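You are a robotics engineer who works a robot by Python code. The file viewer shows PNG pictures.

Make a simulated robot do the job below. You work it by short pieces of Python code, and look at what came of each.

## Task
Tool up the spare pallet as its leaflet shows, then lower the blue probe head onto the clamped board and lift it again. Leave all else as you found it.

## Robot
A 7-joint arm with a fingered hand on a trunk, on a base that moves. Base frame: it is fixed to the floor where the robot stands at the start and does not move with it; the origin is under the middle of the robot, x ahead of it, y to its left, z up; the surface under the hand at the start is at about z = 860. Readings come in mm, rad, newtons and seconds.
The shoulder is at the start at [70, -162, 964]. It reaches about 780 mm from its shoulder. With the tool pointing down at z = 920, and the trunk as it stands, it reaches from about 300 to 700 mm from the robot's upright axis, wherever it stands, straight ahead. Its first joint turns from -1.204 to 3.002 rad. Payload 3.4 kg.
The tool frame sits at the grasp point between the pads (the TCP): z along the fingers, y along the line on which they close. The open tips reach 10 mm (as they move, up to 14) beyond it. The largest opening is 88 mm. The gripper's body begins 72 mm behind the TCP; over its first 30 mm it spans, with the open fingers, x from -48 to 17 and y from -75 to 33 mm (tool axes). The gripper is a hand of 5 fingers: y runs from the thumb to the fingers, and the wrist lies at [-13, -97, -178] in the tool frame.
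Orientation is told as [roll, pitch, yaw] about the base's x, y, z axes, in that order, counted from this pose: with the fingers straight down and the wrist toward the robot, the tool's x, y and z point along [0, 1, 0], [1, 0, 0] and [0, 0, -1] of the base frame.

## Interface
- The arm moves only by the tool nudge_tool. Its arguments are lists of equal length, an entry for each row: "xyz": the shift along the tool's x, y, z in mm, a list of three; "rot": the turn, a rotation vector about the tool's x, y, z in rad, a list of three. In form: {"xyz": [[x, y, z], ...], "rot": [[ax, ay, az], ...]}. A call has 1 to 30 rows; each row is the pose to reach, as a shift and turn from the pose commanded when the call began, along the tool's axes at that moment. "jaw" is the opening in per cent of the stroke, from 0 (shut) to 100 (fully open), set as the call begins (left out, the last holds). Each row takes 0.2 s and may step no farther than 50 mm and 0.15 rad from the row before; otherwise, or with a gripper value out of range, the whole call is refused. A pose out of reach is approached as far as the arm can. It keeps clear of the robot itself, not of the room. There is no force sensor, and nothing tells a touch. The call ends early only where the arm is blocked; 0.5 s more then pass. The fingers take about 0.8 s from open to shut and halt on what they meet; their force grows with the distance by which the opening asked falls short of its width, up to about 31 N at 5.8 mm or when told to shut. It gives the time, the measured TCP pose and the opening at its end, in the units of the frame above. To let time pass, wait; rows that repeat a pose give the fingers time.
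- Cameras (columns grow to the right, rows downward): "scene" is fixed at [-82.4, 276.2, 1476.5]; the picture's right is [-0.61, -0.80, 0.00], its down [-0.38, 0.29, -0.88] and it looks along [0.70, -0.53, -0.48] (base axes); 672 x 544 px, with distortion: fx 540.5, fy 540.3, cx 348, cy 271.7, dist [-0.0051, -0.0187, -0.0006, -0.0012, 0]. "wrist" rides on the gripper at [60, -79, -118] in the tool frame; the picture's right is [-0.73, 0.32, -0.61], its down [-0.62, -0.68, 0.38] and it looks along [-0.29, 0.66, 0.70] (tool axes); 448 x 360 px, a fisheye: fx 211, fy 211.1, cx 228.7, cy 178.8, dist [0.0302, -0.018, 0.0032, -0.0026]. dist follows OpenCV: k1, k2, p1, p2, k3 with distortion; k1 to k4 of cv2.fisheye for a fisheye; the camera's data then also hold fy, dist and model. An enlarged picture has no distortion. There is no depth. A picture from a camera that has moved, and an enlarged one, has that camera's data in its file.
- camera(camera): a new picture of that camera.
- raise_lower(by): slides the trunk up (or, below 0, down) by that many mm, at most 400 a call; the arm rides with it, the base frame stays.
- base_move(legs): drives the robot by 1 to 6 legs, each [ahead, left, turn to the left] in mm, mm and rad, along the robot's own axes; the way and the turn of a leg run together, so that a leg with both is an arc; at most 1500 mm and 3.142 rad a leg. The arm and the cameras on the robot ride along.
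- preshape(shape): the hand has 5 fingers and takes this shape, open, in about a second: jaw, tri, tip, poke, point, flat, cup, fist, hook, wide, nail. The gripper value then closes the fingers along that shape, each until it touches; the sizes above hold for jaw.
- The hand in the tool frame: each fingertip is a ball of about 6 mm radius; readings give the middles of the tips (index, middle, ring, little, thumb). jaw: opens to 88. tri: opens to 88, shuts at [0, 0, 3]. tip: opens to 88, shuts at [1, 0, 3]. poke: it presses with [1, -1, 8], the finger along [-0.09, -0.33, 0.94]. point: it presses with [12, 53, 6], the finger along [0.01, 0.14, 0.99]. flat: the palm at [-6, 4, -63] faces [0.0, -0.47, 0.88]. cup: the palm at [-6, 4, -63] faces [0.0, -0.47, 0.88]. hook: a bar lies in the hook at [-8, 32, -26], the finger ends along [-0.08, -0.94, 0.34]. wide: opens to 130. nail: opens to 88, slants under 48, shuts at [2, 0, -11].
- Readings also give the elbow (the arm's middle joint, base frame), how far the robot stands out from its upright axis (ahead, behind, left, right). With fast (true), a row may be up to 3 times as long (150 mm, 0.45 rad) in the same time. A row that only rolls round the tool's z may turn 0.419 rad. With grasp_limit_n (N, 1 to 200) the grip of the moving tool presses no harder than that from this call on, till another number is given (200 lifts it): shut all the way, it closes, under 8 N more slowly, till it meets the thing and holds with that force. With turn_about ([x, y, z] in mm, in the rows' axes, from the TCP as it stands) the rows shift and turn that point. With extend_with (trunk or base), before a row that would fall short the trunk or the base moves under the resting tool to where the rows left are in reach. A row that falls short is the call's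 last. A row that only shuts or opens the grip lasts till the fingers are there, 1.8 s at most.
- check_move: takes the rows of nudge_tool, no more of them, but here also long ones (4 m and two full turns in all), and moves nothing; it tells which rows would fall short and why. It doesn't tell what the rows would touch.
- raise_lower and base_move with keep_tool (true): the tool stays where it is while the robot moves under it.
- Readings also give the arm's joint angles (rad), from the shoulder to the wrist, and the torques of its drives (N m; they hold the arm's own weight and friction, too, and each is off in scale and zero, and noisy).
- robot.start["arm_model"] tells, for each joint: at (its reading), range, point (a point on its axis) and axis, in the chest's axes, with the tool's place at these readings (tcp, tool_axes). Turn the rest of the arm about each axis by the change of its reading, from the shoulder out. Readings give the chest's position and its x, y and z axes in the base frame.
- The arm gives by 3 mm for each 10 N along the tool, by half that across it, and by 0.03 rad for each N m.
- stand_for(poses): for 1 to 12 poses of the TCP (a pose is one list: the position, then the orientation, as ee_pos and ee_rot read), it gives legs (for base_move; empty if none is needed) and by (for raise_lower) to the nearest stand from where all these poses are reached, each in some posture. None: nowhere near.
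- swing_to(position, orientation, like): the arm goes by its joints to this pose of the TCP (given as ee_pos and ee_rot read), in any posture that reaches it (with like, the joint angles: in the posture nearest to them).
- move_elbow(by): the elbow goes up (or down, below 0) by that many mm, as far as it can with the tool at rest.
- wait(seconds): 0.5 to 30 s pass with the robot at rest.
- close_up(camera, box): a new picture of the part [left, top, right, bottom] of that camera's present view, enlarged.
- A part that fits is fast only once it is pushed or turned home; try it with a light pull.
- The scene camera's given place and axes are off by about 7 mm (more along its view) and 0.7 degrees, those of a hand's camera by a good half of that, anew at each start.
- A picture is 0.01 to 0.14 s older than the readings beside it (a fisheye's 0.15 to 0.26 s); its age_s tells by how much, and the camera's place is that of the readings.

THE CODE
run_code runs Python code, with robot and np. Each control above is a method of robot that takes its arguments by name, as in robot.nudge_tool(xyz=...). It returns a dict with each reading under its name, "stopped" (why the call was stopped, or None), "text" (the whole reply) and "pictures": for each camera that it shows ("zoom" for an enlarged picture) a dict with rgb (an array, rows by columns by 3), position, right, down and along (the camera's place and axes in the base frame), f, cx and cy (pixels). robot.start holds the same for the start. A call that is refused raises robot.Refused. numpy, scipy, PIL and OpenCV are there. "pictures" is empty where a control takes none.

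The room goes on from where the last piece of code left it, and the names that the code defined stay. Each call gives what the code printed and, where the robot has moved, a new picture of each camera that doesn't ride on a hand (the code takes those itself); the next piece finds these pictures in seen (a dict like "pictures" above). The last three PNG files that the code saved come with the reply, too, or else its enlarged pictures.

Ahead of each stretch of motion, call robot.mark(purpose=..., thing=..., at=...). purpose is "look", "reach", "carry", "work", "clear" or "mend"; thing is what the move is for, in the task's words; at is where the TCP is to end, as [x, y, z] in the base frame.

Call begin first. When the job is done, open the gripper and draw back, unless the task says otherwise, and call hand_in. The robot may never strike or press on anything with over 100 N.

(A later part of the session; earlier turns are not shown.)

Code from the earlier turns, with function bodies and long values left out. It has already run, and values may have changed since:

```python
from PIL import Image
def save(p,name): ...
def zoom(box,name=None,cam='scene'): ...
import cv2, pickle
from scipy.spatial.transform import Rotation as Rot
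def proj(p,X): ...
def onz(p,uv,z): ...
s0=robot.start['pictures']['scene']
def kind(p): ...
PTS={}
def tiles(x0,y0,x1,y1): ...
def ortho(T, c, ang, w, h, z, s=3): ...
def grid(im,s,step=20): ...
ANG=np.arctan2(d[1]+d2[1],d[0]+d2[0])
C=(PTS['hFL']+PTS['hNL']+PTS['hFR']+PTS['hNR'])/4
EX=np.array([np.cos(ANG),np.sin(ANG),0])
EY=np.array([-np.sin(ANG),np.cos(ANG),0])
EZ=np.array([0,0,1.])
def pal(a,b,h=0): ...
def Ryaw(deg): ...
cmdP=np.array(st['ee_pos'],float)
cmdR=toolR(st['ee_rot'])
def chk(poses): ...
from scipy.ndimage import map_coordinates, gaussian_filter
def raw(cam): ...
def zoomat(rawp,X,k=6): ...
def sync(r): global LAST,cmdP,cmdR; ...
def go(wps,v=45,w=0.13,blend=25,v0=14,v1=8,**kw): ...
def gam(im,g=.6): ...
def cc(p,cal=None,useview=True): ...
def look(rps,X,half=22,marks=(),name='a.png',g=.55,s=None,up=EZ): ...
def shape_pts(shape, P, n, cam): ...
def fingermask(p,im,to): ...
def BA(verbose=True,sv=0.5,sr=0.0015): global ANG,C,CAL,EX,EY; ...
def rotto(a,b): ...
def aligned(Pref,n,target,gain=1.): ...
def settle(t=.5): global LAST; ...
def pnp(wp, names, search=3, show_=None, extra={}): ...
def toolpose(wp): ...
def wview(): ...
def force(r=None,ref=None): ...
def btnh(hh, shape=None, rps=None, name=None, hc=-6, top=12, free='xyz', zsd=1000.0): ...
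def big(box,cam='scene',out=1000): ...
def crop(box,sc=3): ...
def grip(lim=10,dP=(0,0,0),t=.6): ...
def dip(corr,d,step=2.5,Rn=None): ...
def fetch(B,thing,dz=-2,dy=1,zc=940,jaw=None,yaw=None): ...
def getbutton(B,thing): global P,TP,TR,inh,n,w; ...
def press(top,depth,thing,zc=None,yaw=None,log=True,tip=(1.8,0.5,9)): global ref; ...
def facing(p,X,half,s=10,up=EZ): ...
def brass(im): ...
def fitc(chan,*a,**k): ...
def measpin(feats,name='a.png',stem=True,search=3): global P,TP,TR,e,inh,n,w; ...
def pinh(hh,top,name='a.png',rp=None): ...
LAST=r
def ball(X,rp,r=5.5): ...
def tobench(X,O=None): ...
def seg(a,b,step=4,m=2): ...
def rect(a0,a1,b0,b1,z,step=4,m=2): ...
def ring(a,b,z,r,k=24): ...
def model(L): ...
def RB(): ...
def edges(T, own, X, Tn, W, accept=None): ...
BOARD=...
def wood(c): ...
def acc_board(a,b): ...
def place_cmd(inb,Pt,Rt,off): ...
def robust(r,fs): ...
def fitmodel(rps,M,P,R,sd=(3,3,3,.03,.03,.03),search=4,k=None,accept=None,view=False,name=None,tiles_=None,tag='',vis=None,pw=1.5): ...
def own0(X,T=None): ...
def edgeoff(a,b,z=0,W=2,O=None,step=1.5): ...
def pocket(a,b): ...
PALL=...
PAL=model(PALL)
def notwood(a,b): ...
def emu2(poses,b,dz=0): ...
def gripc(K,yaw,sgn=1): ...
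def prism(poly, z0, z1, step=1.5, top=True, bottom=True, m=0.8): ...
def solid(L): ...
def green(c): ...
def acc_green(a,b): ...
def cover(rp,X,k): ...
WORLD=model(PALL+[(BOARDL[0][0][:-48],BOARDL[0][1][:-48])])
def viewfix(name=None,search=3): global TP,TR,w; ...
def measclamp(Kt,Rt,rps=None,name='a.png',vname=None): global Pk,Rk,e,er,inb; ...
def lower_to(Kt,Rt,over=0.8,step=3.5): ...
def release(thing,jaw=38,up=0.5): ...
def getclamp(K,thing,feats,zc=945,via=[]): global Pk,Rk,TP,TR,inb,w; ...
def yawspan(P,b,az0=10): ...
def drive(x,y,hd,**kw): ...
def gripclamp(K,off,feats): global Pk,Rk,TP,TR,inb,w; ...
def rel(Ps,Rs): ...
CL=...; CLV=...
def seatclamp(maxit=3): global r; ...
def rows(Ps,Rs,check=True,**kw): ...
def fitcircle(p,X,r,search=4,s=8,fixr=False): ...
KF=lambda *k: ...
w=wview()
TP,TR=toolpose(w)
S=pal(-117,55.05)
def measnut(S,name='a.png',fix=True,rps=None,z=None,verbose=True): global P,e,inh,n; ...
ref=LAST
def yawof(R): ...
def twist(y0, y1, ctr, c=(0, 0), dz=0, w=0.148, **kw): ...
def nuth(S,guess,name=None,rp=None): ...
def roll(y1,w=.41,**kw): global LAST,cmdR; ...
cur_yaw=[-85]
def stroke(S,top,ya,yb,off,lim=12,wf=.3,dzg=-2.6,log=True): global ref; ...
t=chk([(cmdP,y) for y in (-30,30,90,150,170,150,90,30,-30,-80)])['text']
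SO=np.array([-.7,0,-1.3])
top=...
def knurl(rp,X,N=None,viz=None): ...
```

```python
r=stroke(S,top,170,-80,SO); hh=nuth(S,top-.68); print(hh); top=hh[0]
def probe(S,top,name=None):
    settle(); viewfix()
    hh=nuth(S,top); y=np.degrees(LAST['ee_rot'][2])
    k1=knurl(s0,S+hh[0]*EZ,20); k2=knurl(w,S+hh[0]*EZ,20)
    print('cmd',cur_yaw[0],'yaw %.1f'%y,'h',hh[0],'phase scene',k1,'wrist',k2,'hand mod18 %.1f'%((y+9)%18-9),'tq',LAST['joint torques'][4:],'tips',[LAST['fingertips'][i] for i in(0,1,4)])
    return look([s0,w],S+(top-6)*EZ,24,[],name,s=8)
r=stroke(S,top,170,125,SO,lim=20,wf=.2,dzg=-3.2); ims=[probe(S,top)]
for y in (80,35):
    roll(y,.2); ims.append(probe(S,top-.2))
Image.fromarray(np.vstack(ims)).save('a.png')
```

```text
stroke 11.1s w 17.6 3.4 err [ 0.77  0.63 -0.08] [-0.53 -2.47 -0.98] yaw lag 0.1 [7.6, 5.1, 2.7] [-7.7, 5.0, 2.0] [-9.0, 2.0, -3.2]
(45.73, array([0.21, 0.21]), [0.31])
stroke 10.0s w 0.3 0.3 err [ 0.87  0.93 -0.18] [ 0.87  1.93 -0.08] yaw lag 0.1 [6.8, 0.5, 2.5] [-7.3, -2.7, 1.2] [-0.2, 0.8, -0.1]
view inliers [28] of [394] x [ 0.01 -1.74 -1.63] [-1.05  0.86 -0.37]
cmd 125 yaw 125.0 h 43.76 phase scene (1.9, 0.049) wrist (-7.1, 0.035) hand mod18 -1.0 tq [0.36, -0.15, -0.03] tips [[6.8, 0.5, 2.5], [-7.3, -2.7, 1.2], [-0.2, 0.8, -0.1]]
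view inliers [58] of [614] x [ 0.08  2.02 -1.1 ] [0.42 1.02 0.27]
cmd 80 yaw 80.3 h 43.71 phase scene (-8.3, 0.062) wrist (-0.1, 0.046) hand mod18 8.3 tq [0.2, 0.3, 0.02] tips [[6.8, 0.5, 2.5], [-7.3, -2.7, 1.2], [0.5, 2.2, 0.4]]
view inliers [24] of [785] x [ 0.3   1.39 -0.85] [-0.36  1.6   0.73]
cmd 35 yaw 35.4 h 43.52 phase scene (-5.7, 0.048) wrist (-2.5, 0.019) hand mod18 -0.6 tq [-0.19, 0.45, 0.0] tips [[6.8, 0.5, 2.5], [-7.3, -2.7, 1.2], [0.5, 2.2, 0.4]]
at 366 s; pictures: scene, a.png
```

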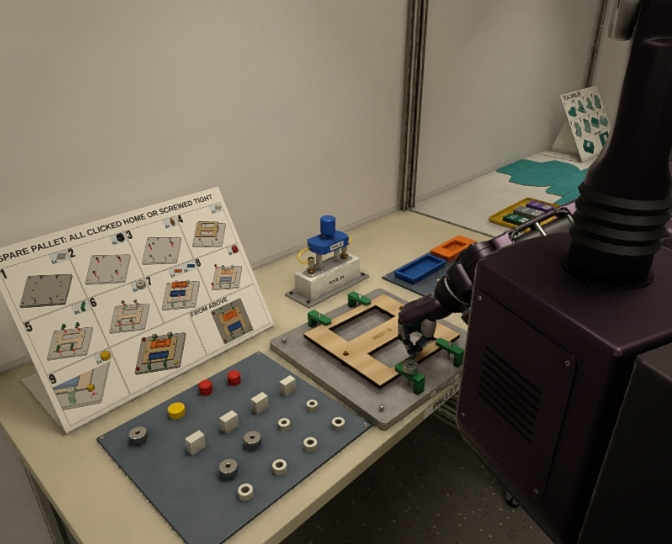

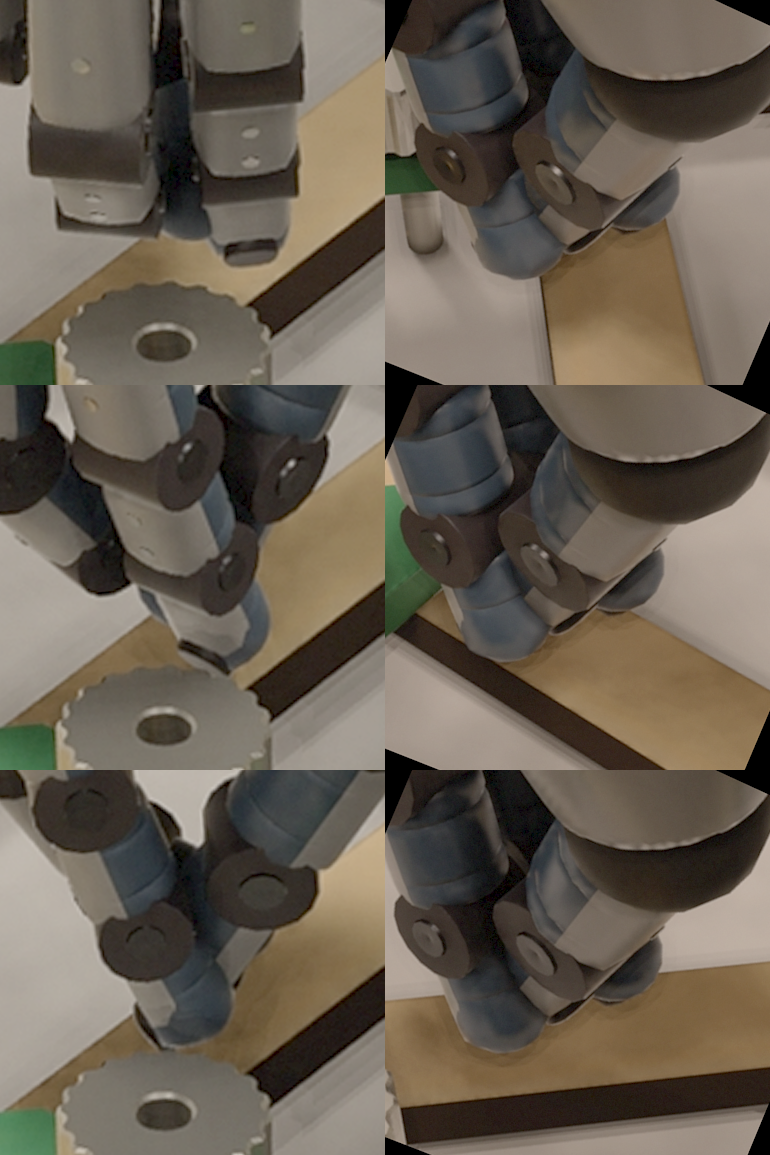

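```python
C0=C.copy();EX0=EX.copy();EY0=EY.copy();ANG0=ANG; RB0=RB()
T1=tiles(260,270,480,440)
Image.fromarray(grid(ortho(T1,C0,ANG0,420,420,C0[2],2.5),2.5)).save('a.png')
z=zoom([350,320,480,440],'b.png')
```

```text
at 366 s; pictures: a.png, b.png
```

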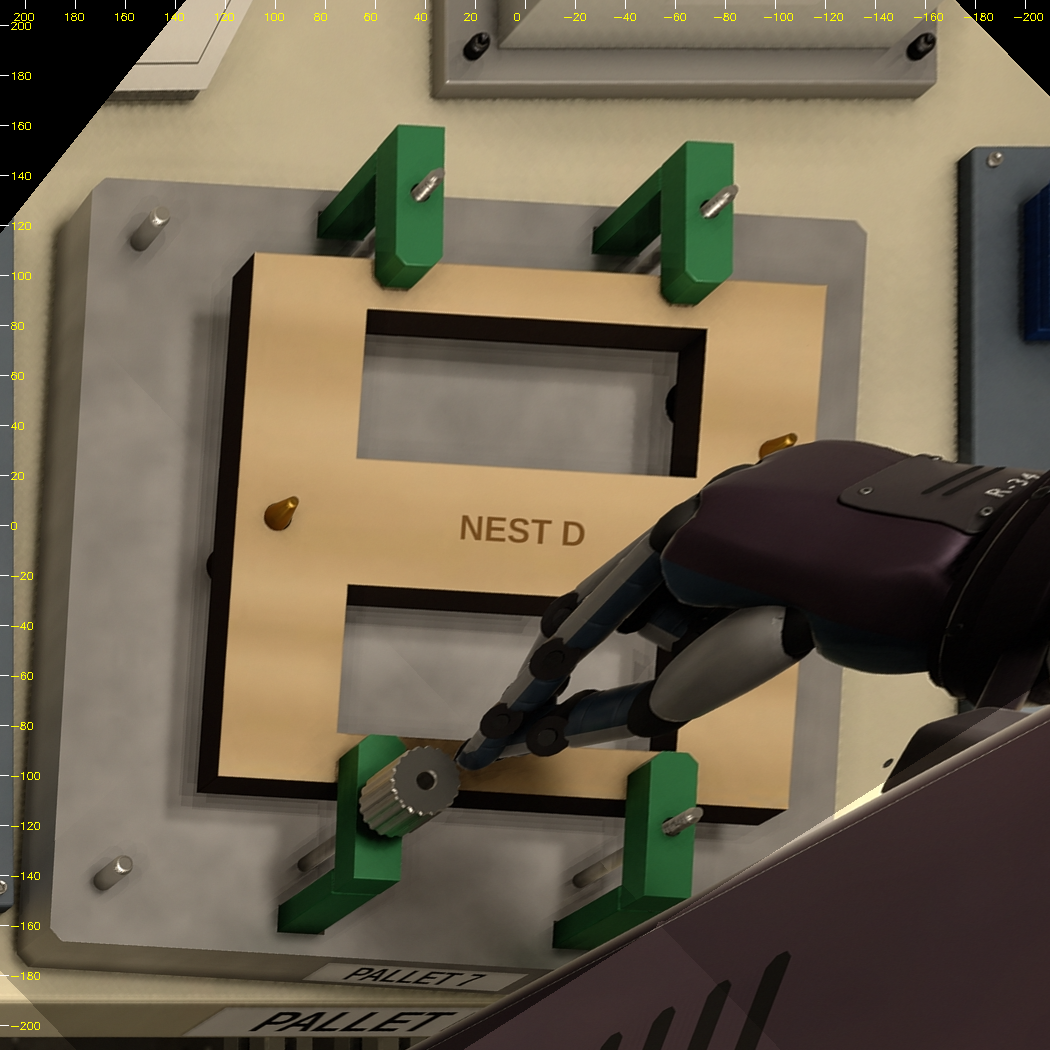

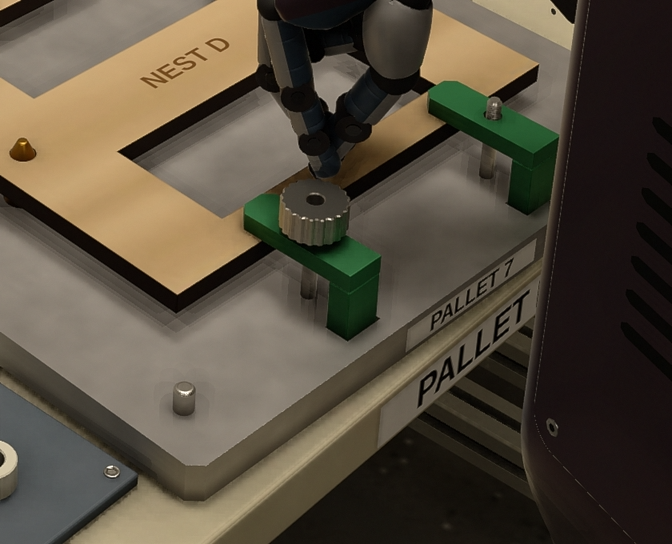

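```python
def setpal(P,R):
    global C,EX,EY,ANG
    ANG=np.arctan2(R[1,0],R[0,0]); EX=np.array([np.cos(ANG),np.sin(ANG),0]);EY=np.array([-np.sin(ANG),np.cos(ANG),0]); C=np.array([P[0],P[1],C0[2]])
def findpal(search=2,name=None,verbose=True,P=None,R=None):
    old=C.copy();olda=ANG
    Pp,Rp=fitmodel([s0],WORLD,C if P is None else P,RB() if R is None else R,sd=(5,5,.001,1e-6,1e-6,.05),search=search,name=name,tag='pallet')
    setpal(Pp,Rp); d=C-C0
    print('pallet moved %.2f mm %.2f deg; from start a %.1f b %.1f turn %.2f'%(np.linalg.norm(C-old),np.degrees(ANG-olda),d@EX0,d@EY0,np.degrees(ANG-ANG0)))
    return np.linalg.norm(C-old)
findpal(4,'a.png',P=C0-22.4*EX0+25.7*EY0,R=Rot.from_euler('z',-3.5,degrees=True).as_matrix()@RB0)
S=pal(-117,55.05); print(S,nuth(S,44.3,name='b.png'),knurl(s0,S+44.3*EZ,20))
for a,b in((-117,55.05),(-117,-55.05),(117,55.05),(117,-55.05)):
    Rt=RB() if a>0 else Rot.from_euler('z',180,degrees=True).as_matrix()@RB()
    Pk,Rk=fitmodel([s0],CL,pal(a,b,29),Rt,sd=(.2,.2,1,.03,.03,.03),search=1.5,accept=acc_green,vis=CLV,tag=str((a,b)))
print('table edge',tobench(onz(cc(z),[(378,405),(520,300)],864.4),C0))
```

```text
pallet inliers [350] of [828] x [0.07 1.04 0.  ] [-0.   -0.    3.79]
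pallet moved 34.71 mm -3.28 deg; from start a -22.2 b 26.7 turn -3.28
[ 439.64 -256.19  877.05] (45.09, array([0.04, 0.04]), [0.56]) (4.8, 0.135)
(-117, 55.05) inliers [97] of [324] x [ 0.33  0.31 -0.01] [17.71  6.21  4.7 ]
(-117, -55.05) inliers [118] of [324] x [0.09 0.05 0.5 ] [  1.35  13.9  -10.79]
(117, 55.05) inliers [169] of [324] x [0.13 0.12 1.47] [ 3.95 39.11 -0.94]
(117, -55.05) inliers [163] of [324] x [0.2  0.19 1.48] [ 0.78 37.33  1.06]
table edge [[-189.43   96.53  -12.65]
 [-189.11   10.39  -12.65]]
at 366 s; pictures: a.png, b.png
```

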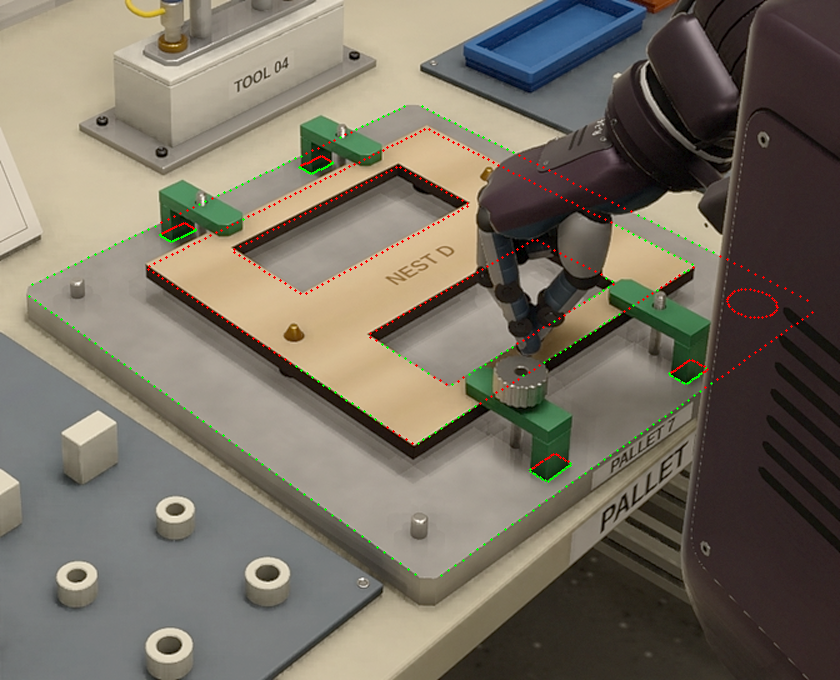

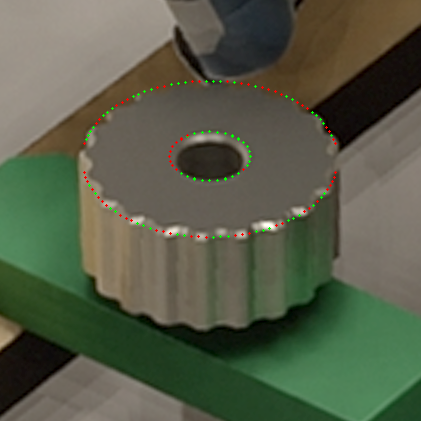

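```python
PALE=model(PALL[16:])
def findpal(search=2,name=None,P=None,R=None,M=None):
    old=C.copy();olda=ANG
    Pp,Rp=fitmodel([s0],M or PAL,C if P is None else P,RB() if R is None else R,sd=(5,5,.001,1e-6,1e-6,.05),search=search,name=name,tag='pallet')
    setpal(Pp,Rp); d=C-C0
    print('pallet moved %.2f mm %.2f deg; from start a %.1f b %.1f turn %.2f'%(np.linalg.norm(C-old),np.degrees(ANG-olda),d@EX0,d@EY0,np.degrees(ANG-ANG0)))
    return np.linalg.norm(C-old)
findpal(1.5)
def findboard(name=None,rps=None):
    Pb,Rb=fitmodel(rps or [s0],BOARD,C+21*EZ,RB(),sd=(.15,.15,3,.05,.05,.002),search=3,accept=acc_board,name=name,tag='board')
    print('board',tobench(Pb),np.degrees(Rot.from_matrix(RB().T@Rb).as_rotvec()),'over buttons FL FR NL NR',[round(float((Pb+Rb@[a,b,0])[2]-C[2]),2) for a in(75,-75) for b in(88,-88)])
    return Pb,Rb
Pb,Rb=findboard('a.png')
S=pal(-117,55.05); print(nuth(S,44.8))
a=look([s0],pal(-117,55,25),32,[],None,g=.6,s=9); b=look([s0],pal(110,55,22),32,[],None,g=.6,s=9); c_=look([s0],pal(0,100,15),32,[],None,g=.5,s=9)
Image.fromarray(np.hstack([a,b,c_])).save('b.png')
```

```text
pallet inliers [259] of [434] x [ 0.   -0.02  0.  ] [-0.  -0.   0.4]
pallet moved 0.02 mm 0.02 deg; from start a -22.2 b 26.7 turn -3.26
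board inliers [292] of [442] x [-0.15 -0.14  0.72] [ -0.57 -12.94  -2.14]
board [-0.16 -0.12 21.72] [-0.11 -0.73 -0.12] over buttons FL FR NL NR [22.5, 22.85, 20.58, 20.93]
(45.06, array([0.12, 0.12]), [0.54])
at 366 s; pictures: a.png, b.png
```

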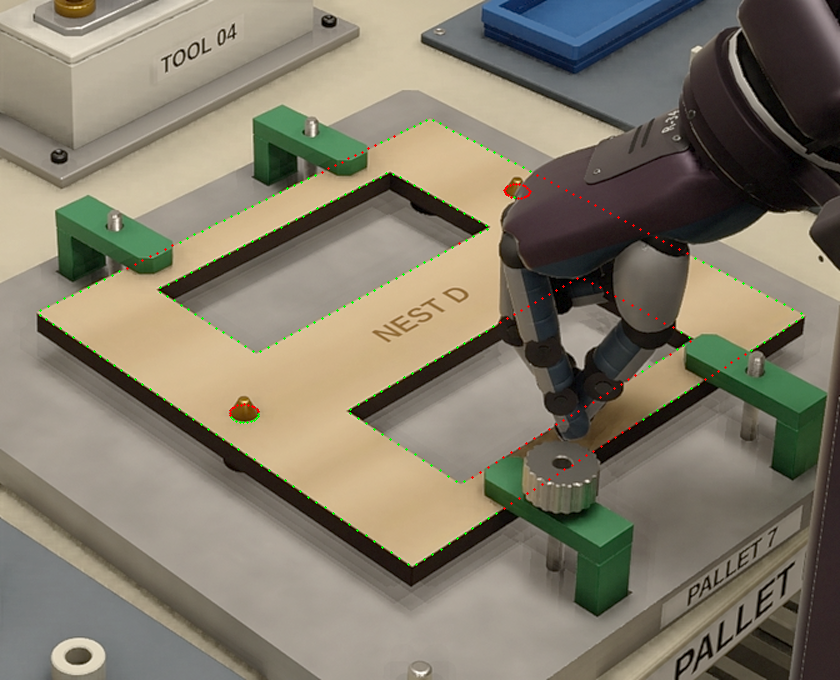

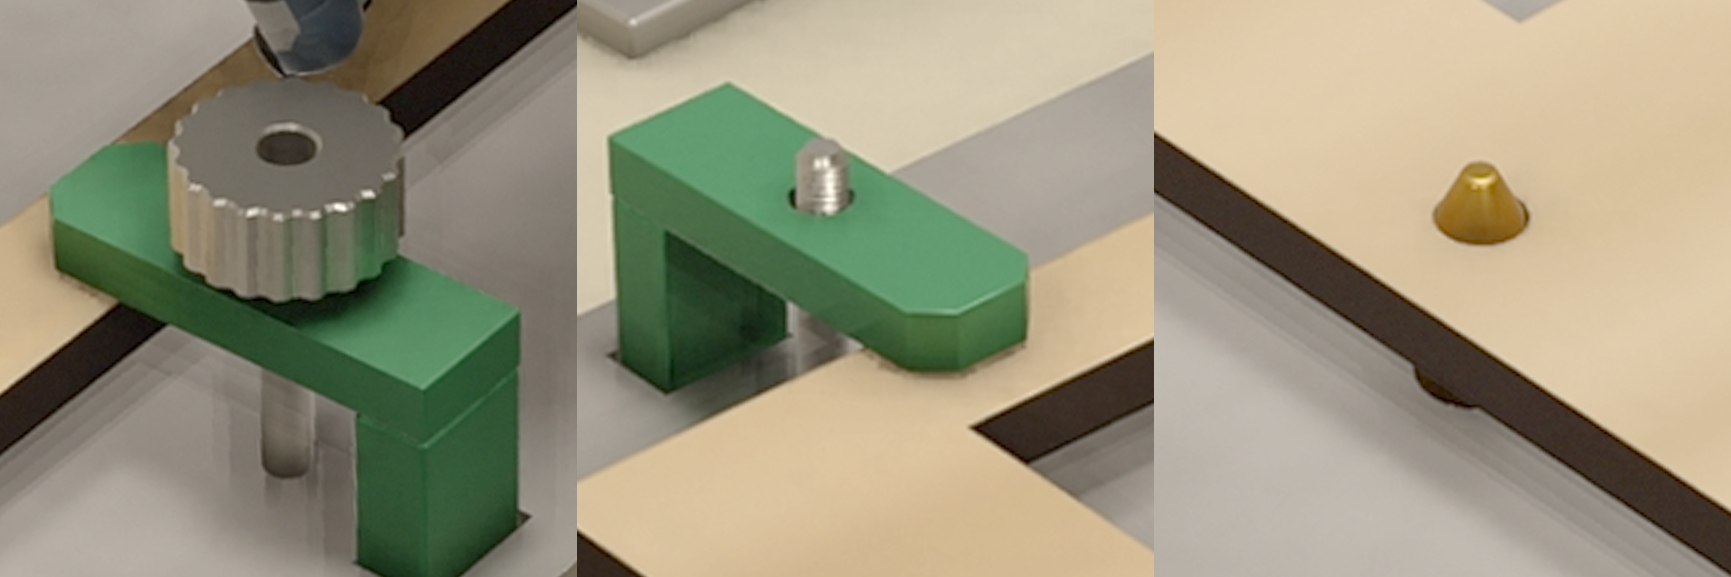

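```python
import inspect
s0=raw('scene'); Image.fromarray(cv2.resize(s0['rgb'],None,fx=1.8,fy=1.8,interpolation=cv2.INTER_CUBIC)).save('a.png')
w=raw('wrist'); Image.fromarray(cv2.resize(w['rgb'],None,fx=2,fy=2,interpolation=cv2.INTER_CUBIC)).save('b.png')
p=zoomat(s0,C,3); save(p,'c.png')
```

```text
at 366 s; pictures: a.png, b.png, c.png
```

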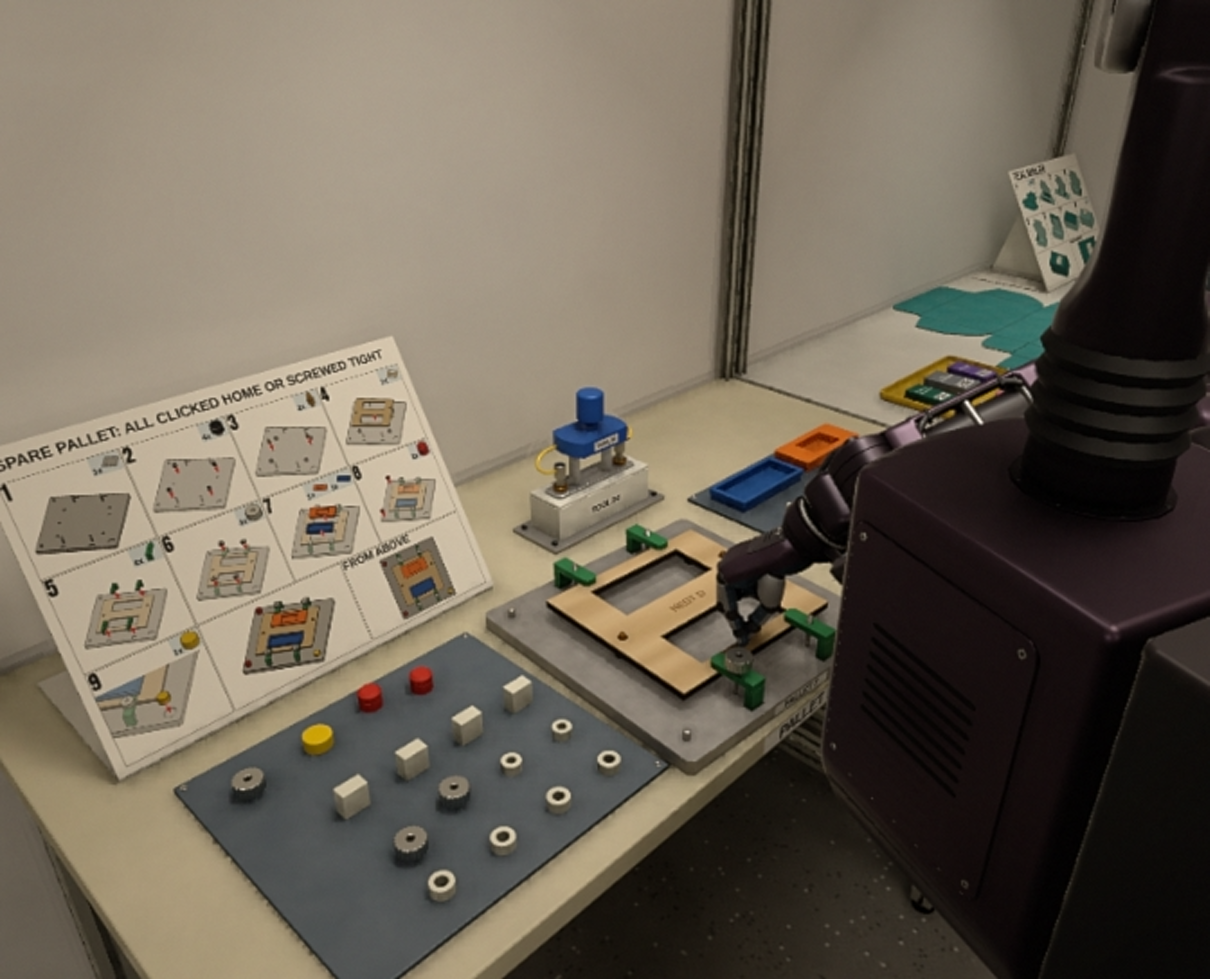

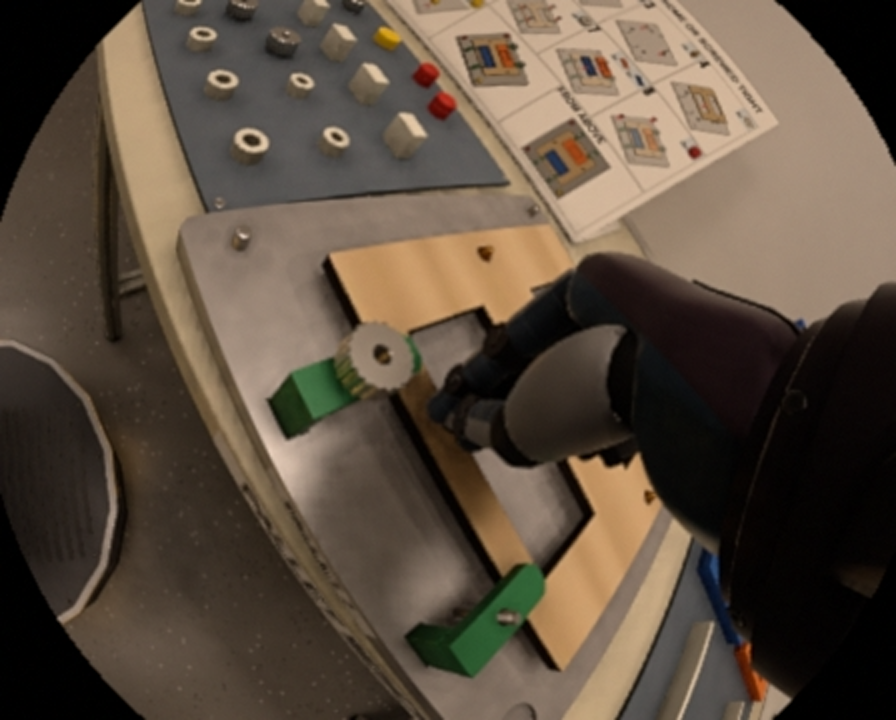

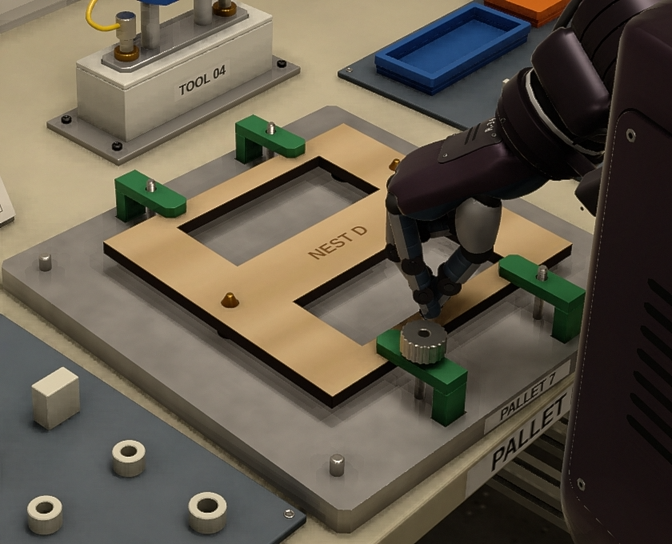

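```python
findpal(2)
S=pal(-117,55.05); Sold=C0-117*EX0+55.05*EY0; d=Sold-S; az=np.degrees(np.arctan2(d[1],d[0])); print(S,Sold,d,az,cmdP,SO)
yw=az+180
print(chk([(cmdP+18*EZ,35),(S+62*EZ,80),(S+60*EZ,yw),(S+42.5*EZ,yw),(Sold+42.5*EZ,yw)])['text'][:200])
print(LAST['text'])
```

```text
pallet inliers [259] of [434] x [-0.  0.  0.] [-0.   -0.   -0.01]
pallet moved 0.00 mm -0.00 deg; from start a -22.2 b 26.7 turn -3.26
[ 439.62 -256.26  877.05] [ 463.73 -285.93  877.05] [ 24.11 -29.67   0.  ] -50.90416658313095 [ 463.03 -285.93  918.08] [-0.7  0.  -1.3]
every row is in reach
fingertips at the last pose, as now bent (base frame): [[458.0, -289.0, 917.0], [471.0, -281.0, 919.0], [483.0, -275.0, 975.0], [491.0, -269.0, 980.0], [463.0, -283.0, 920.0]]
t: 366.1
ee_pos: [461.9, -284.6, 917.8]
ee_rot: [-0.004, -0.006, 0.618]
width: 0.3
shape: tri
fingertips: [[6.8, 0.5, 2.5], [-7.3, -2.7, 1.2], [-21.2, -4.2, -54.9], [-30.7, -5.3, -60.1], [0.5, 2.2, 0.4]]
joint angles: [1.634, 0.887, -2.101, 2.135, 0.834, -0.611, 0.801]
joint torques: [9.92, -0.22, 4.83, -0.67, -0.19, 0.45, 0.0]
elbow: [253.8, -543.9, 1213.0]
trunk travel left (down, up): [-695.0, 245.0]
robot x, y, heading: [58.2, -105.7, -0.201]
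stands out: [486.0, 261.0, 261.0, 459.0]
chest position: [53.4, -110.5, 1213.0]
chest axes: [[0.9789, -0.2043, -0.0007], [0.2043, 0.9789, 0.0018], [0.0003, -0.0019, 1.0]]
at 366 s; pictures: scene, 1575_zoom.png, 1576_zoom.png, 1577_zoom.png
```

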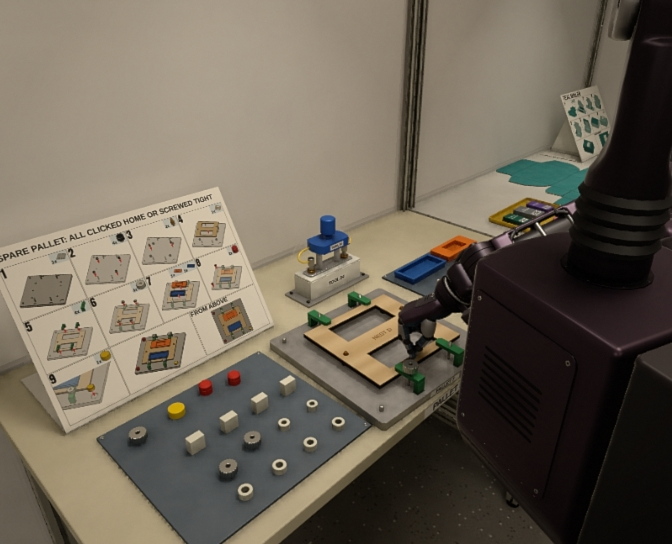

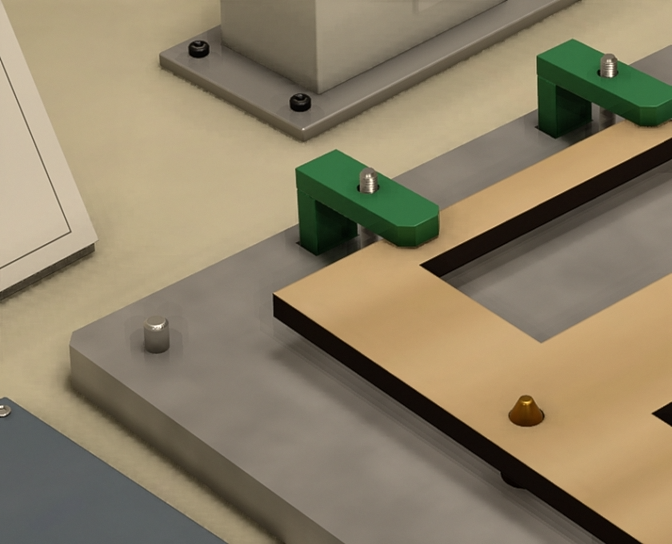

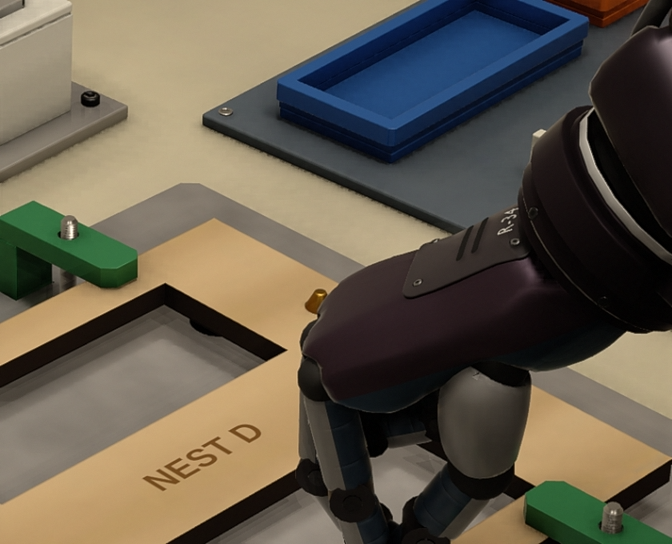

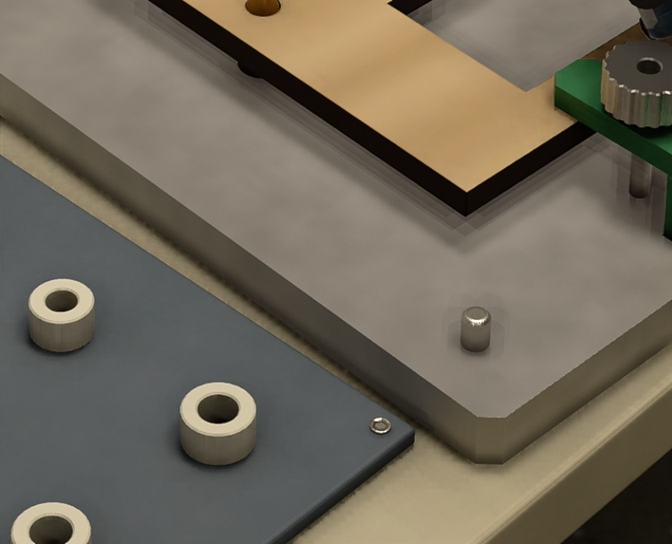

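```python
robot.mark(purpose='mend',thing='spare pallet (slid)',at=(S+42.5*EZ).tolist())
P0=cmdP.copy()
rows([P0+8*EZ,P0+19*EZ],[Ryaw(37),Ryaw(43)],check=False)
go([(S+62*EZ+[8,-10,0],85),(S+60*EZ+SO*[1,1,0],yw-6),(S+50*EZ+SO,yw)],jaw=48,w=.148,blend=10)
cur_yaw[0]=yw; settle()
s0=raw('scene'); viewfix(); print(TP-S,TP-cmdP,LAST['fingertips'],LAST['width'])
look([s0,w],S+42*EZ,40,[TP+np.array(LAST['fingertips'])[[0,1,4]]@TR.T],'a.png');
```

```text
t 369.5 pos [438.7, -255.5, 926.9] rot [-0.002, -0.003, 2.256] w 42.1 stopped None
view inliers [159] of [371] x [ 0.26 -0.92  0.23] [0.55 0.25 2.97]
[-0.95 -0.61 49.46] [-0.25 -0.61  0.76] [[7.6, 27.0, 2.7], [-7.7, 26.6, 3.0], [-21.3, -5.6, -47.4], [-30.4, -7.2, -52.1], [0.1, -29.1, 2.1]] 42.1
at 370 s; pictures: scene, a.png
```

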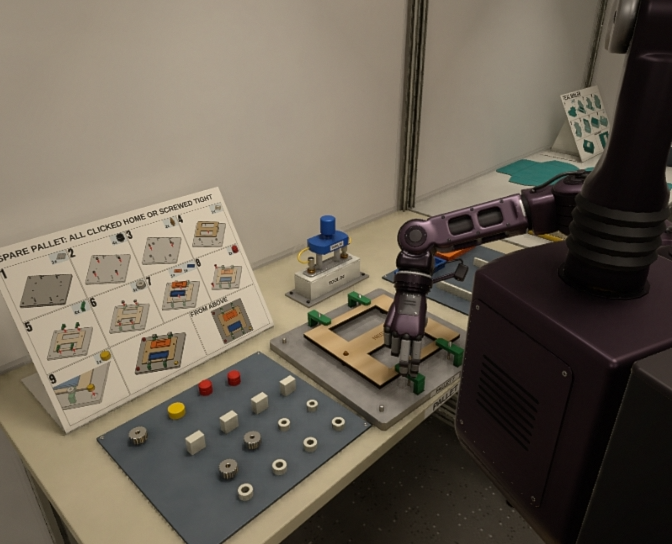

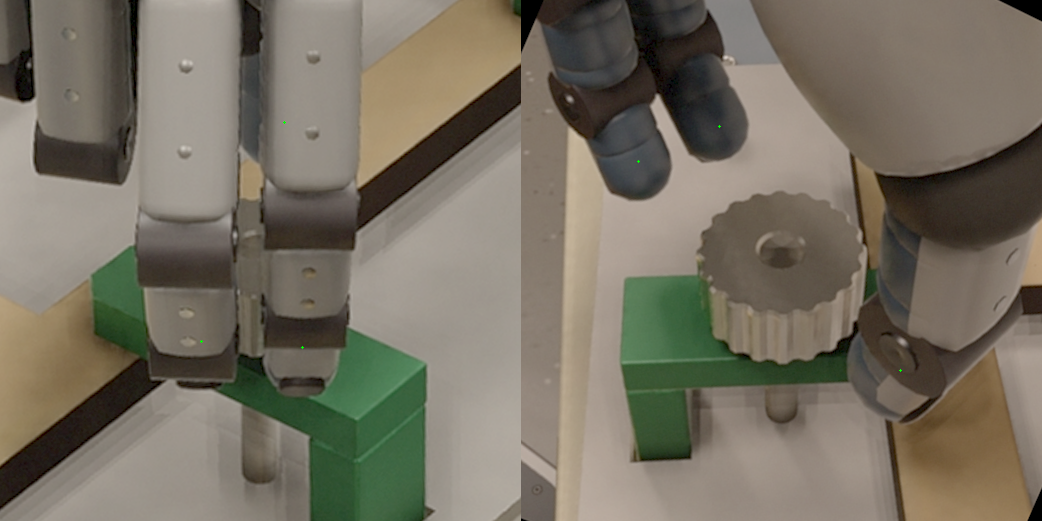

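```python
robot.mark(purpose='mend',thing='spare pallet (slid)',at=(Sold+42.5*EZ).tolist())
Pg=S+41.6*EZ+SO*[1,1,0]+[.6,.3,0]
rows([Pg+3*EZ,Pg],[cmdR]*2,check=False)
r=rows([cmdP],[cmdR],jaw=30,grasp_limit_n=200); ref=r; print(r['width'],r['fingertips'])
u=d/np.linalg.norm(d)
r=rows([Pg+u*x for x in (3,7,12,17,22,26,29)],[cmdR]*7); settle()
print(LAST['width'],LAST['fingertips'],np.array(LAST['ee_pos'])-cmdP,force(ref=ref))
s0=raw('scene'); 
Cg=C+ (C0-C)*.65; ag=ANG+(ANG0-ANG)*.65
findpal(6,'b.png',P=Cg,R=Rot.from_euler('z',ag).as_matrix()); findpal(2)
w=wview(); look([s0,w],pal(-117,55.05,42),40,[],'a.png');
```

```text
25.1 [[6.5, 18.0, 3.6], [-7.4, 20.5, 4.4], [-21.7, -5.9, -46.2], [-30.4, -7.2, -52.1], [0.0, -20.2, 2.5]]
24.4 [[8.2, 16.9, 3.3], [-6.8, 17.1, 3.0], [-21.7, -5.9, -46.2], [-31.2, -7.4, -52.3], [0.0, -20.2, 2.5]] [-3.21  4.17 -0.95] [ 9.71 -3.99  4.41]
pallet inliers [267] of [434] x [-1.73  1.05  0.  ] [ 0.   -0.    9.41]
pallet moved 20.56 mm 2.66 deg; from start a -9.3 b 10.7 turn -0.60
pallet inliers [273] of [434] x [0.   0.01 0.  ] [-0.   -0.    0.14]
pallet moved 0.01 mm 0.01 deg; from start a -9.3 b 10.7 turn -0.59
at 374 s; pictures: scene, b.png, a.png
```

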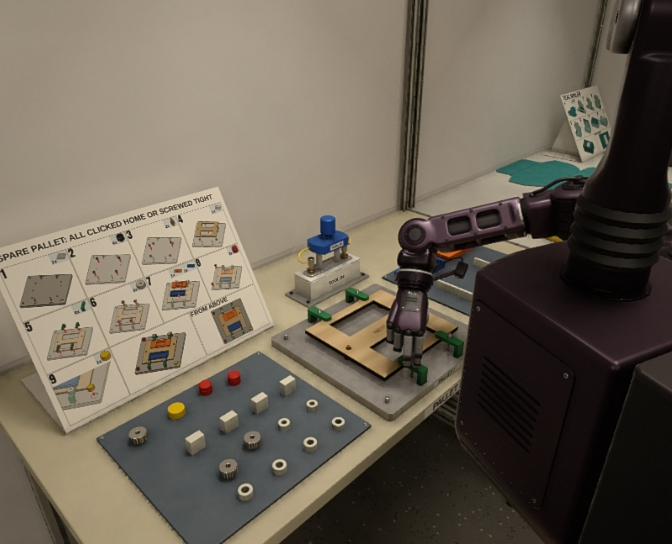

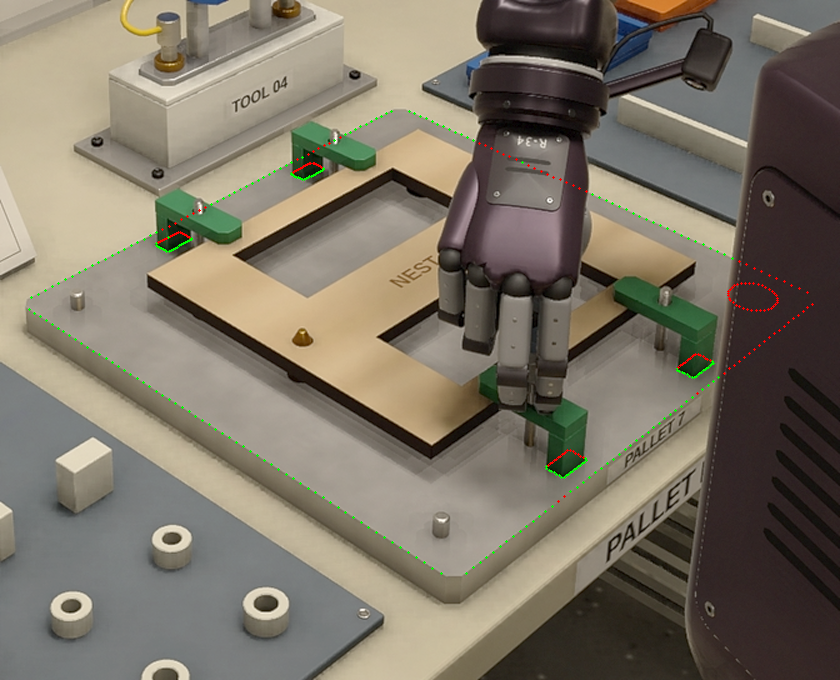

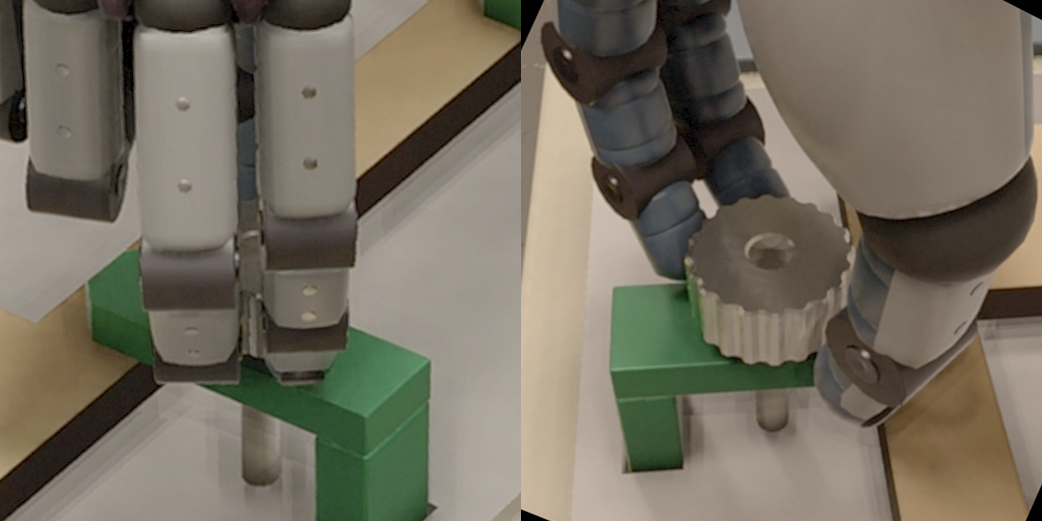

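```python
S=pal(-117,55.05); dd=(C0-C); P0=cmdP.copy()
r=rows([P0+dd*x for x in (.2,.5,.8,1.,1.)]+[P0+dd-u*3,P0+dd-u*5],[cmdR]*7); settle()
print(LAST['width'],LAST['fingertips'],np.array(LAST['ee_pos'])-cmdP,force(ref=ref))
s0=raw('scene')
findpal(5,None,P=C0,R=Rot.from_euler('z',ANG0+.012).as_matrix()); findpal(2); findboard()
S=pal(-117,55.05); viewfix(); print(TP-S,cmdP-S,knurl(w,S+45*EZ,20))
look([s0,w],S+42*EZ,40,[],'a.png');
```

```text
25.6 [[8.2, 18.9, 3.7], [-7.3, 17.3, 1.5], [-21.7, -5.9, -46.2], [-31.2, -7.4, -52.3], [0.0, -20.2, 2.5]] [-4.19  3.17 -0.65] [10.51 -5.59  4.34]
pallet inliers [269] of [434] x [-6.17  5.28  0.  ] [  0.    -0.   -12.25]
pallet moved 6.03 mm 0.58 deg; from start a -5.2 b 6.2 turn -0.01
pallet inliers [280] of [434] x [-0.   -0.03  0.  ] [-0.   -0.   -0.01]
pallet moved 0.03 mm -0.00 deg; from start a -5.2 b 6.2 turn -0.02
board inliers [275] of [442] x [-0.14 -0.13  0.54] [-0.42 -8.8  -2.21]
board [-0.16 -0.1  21.54] [-0.11 -0.49 -0.13] over buttons FL FR NL NR [22.02, 22.35, 20.73, 21.06]
view inliers [130] of [383] x [ 1.55 -0.99  0.09] [-0.38  0.9  -0.24]
[ 4.95 -0.72 41.07] [ 8.02 -2.92 41.6 ] (-1.7, 0.046)
at 377 s; pictures: scene, a.png
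```

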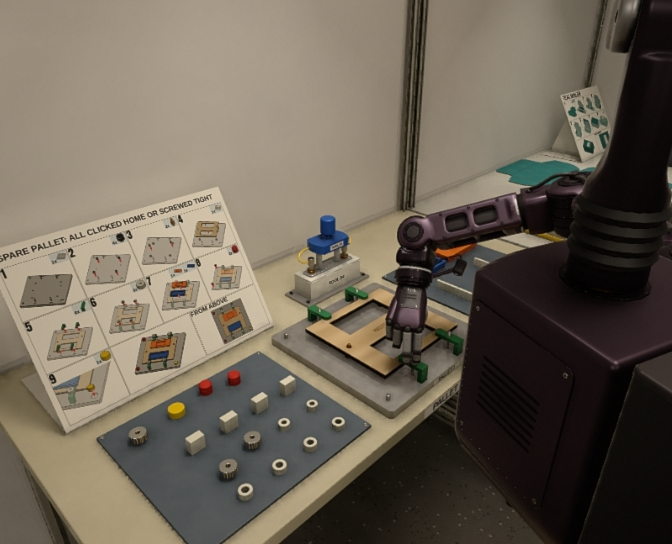

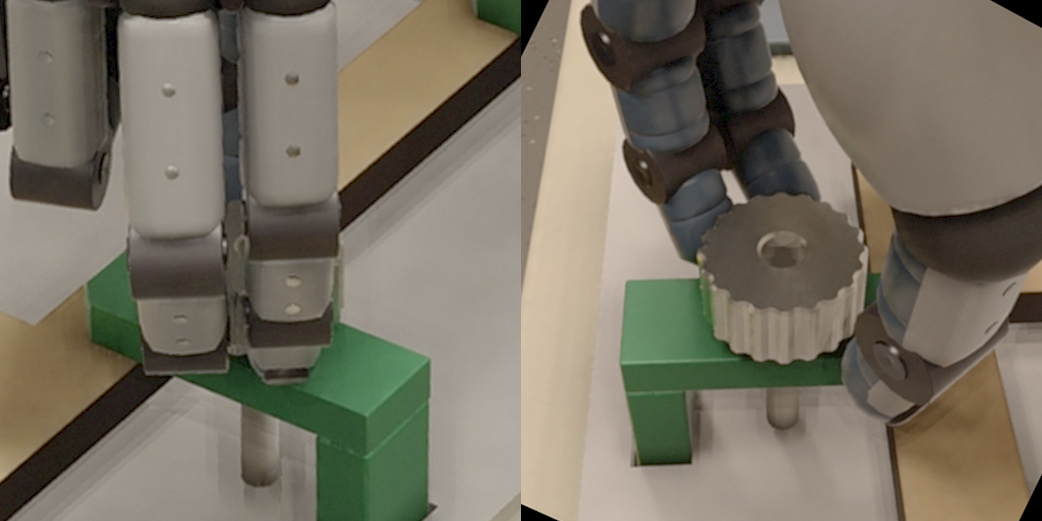

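```python
robot.mark(purpose='work',thing='knurled nut (near left)',at=(S+42.5*EZ).tolist())
Pg=S+42.3*EZ+np.array([-1.2,0.3,0])
rows([(cmdP+Pg)/2,Pg,Pg],[cmdR]*3,check=False)
r=rows([cmdP],[cmdR],jaw=0,grasp_limit_n=13); settle(); ref=LAST
def tstate(S,top=45):
    global s0
    s0=raw('scene'); viewfix()
    y=np.degrees(np.arctan2(TR[1,1],TR[0,1]))
    print('cmd %.1f yaw %.1f'%(cur_yaw[0],y),'TP-S',TP-S,'knurl',knurl(w,S+top*EZ,20),'w',LAST['width'],'tips',[LAST['fingertips'][i] for i in(0,1,4)],'tq',LAST['joint torques'],'F',force(ref=ref))
    return look([s0,w],S+(top-4)*EZ,30,[],None)
i0=tstate(S)
roll(cur_yaw[0]-12,.15); settle(); i1=tstate(S)
Image.fromarray(np.vstack([i0,i1])).save('a.png')
```

```text
view inliers [156] of [381] x [ 1.11 -0.08 -0.21] [ 0.93 -0.09  2.33]
cmd 129.1 yaw 129.2 TP-S [-0.15 -0.53 42.57] knurl (-8.3, 0.13) w 17.9 tips [[8.1, 13.7, 2.6], [-7.1, 14.7, 2.7], [1.4, -16.4, 3.7]] tq [12.89, -0.97, 6.01, -0.6, 1.02, -0.05, 0.02] F [0. 0. 0.]
view inliers [204] of [429] x [ 1.47 -2.05 -0.71] [-1.81  3.23  0.45]
cmd 117.1 yaw 117.3 TP-S [-0.42 -0.46 42.28] knurl (4.6, 0.091) w 17.4 tips [[7.7, 14.4, 3.1], [-7.1, 14.7, 2.7], [-2.5, -16.6, 1.5]] tq [12.45, -1.42, 6.25, -1.07, 0.87, 0.67, 0.02] F [ 2.24  2.36 -2.62]
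at 382 s; pictures: scene, a.png
```

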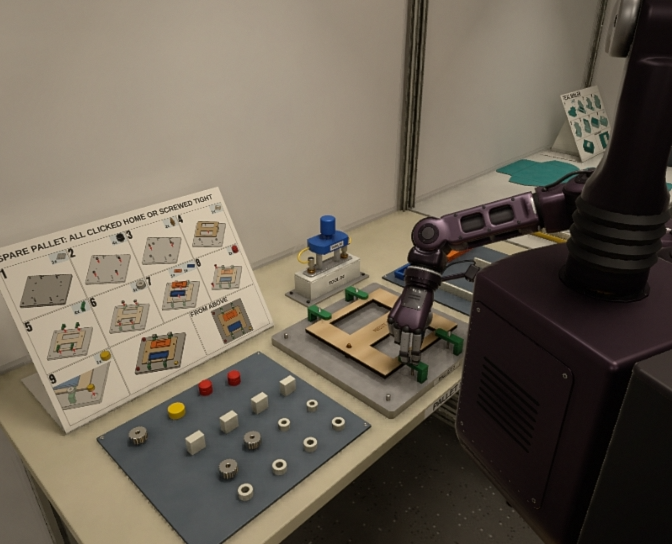

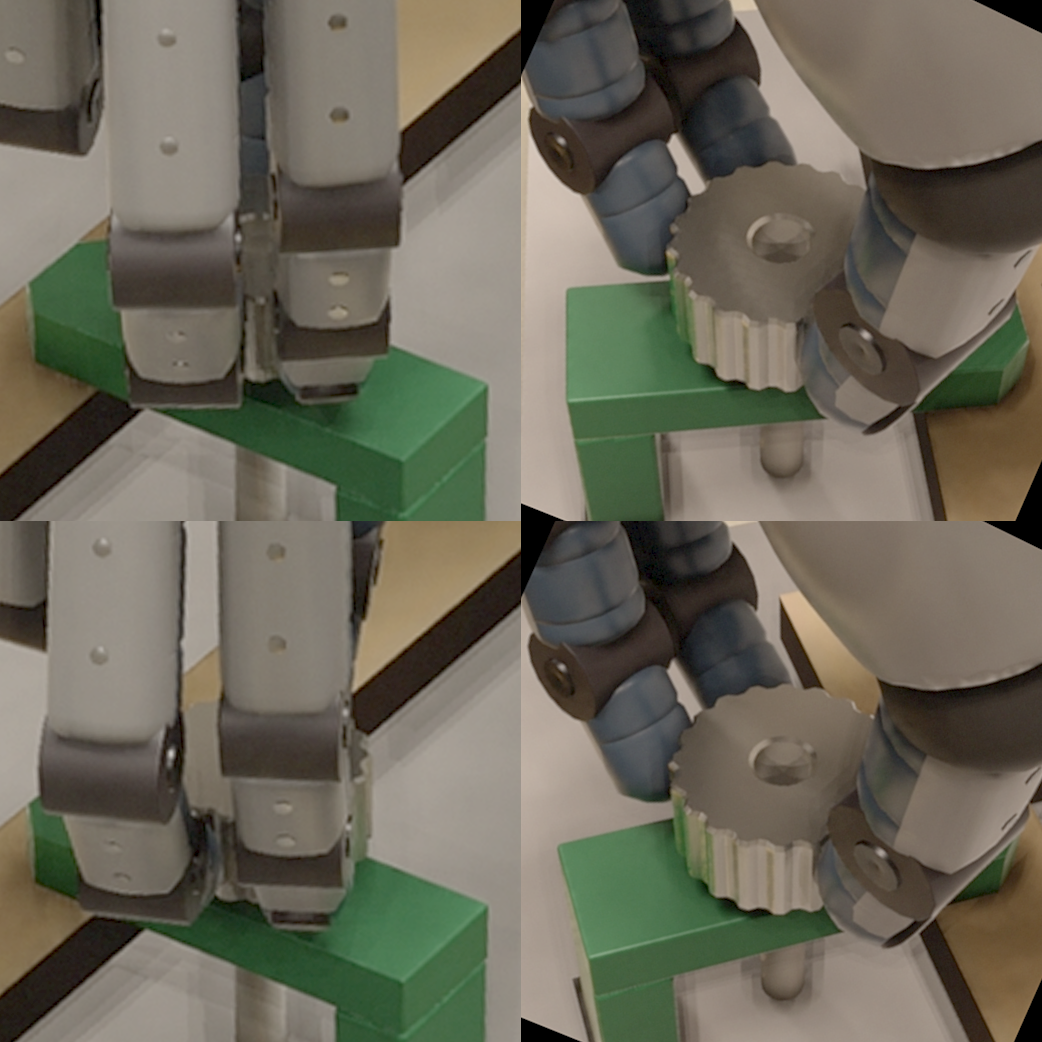

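```python
def topview(rp,X,half=20,s=12,k=5):
    p=zoomat(rp,X,k); g=np.arange(-half,half,1/s); A,B=np.meshgrid(-g,-g,indexing='ij')
    G=X+A[...,None]*EX0+B[...,None]*EY0; uv=proj(cc(p),G.reshape(-1,3)).astype(np.float32)
    return gam(cv2.remap(p['rgb'],uv[:,0].reshape(A.shape),uv[:,1].reshape(A.shape),cv2.INTER_CUBIC),.55)
t1=topview(w,S+45*EZ)
Image.fromarray(t1).save('a.png'); print(knurl(w,S+45*EZ,20,'b.png'))
Image.fromarray(cv2.resize(np.vstack([i0[130:430,630:930],i1[130:430,630:930]]),None,fx=2,fy=2,interpolation=cv2.INTER_CUBIC)).save('c.png')
```

```text
(4.5, 0.092)
at 382 s; pictures: a.png, b.png, c.png
```

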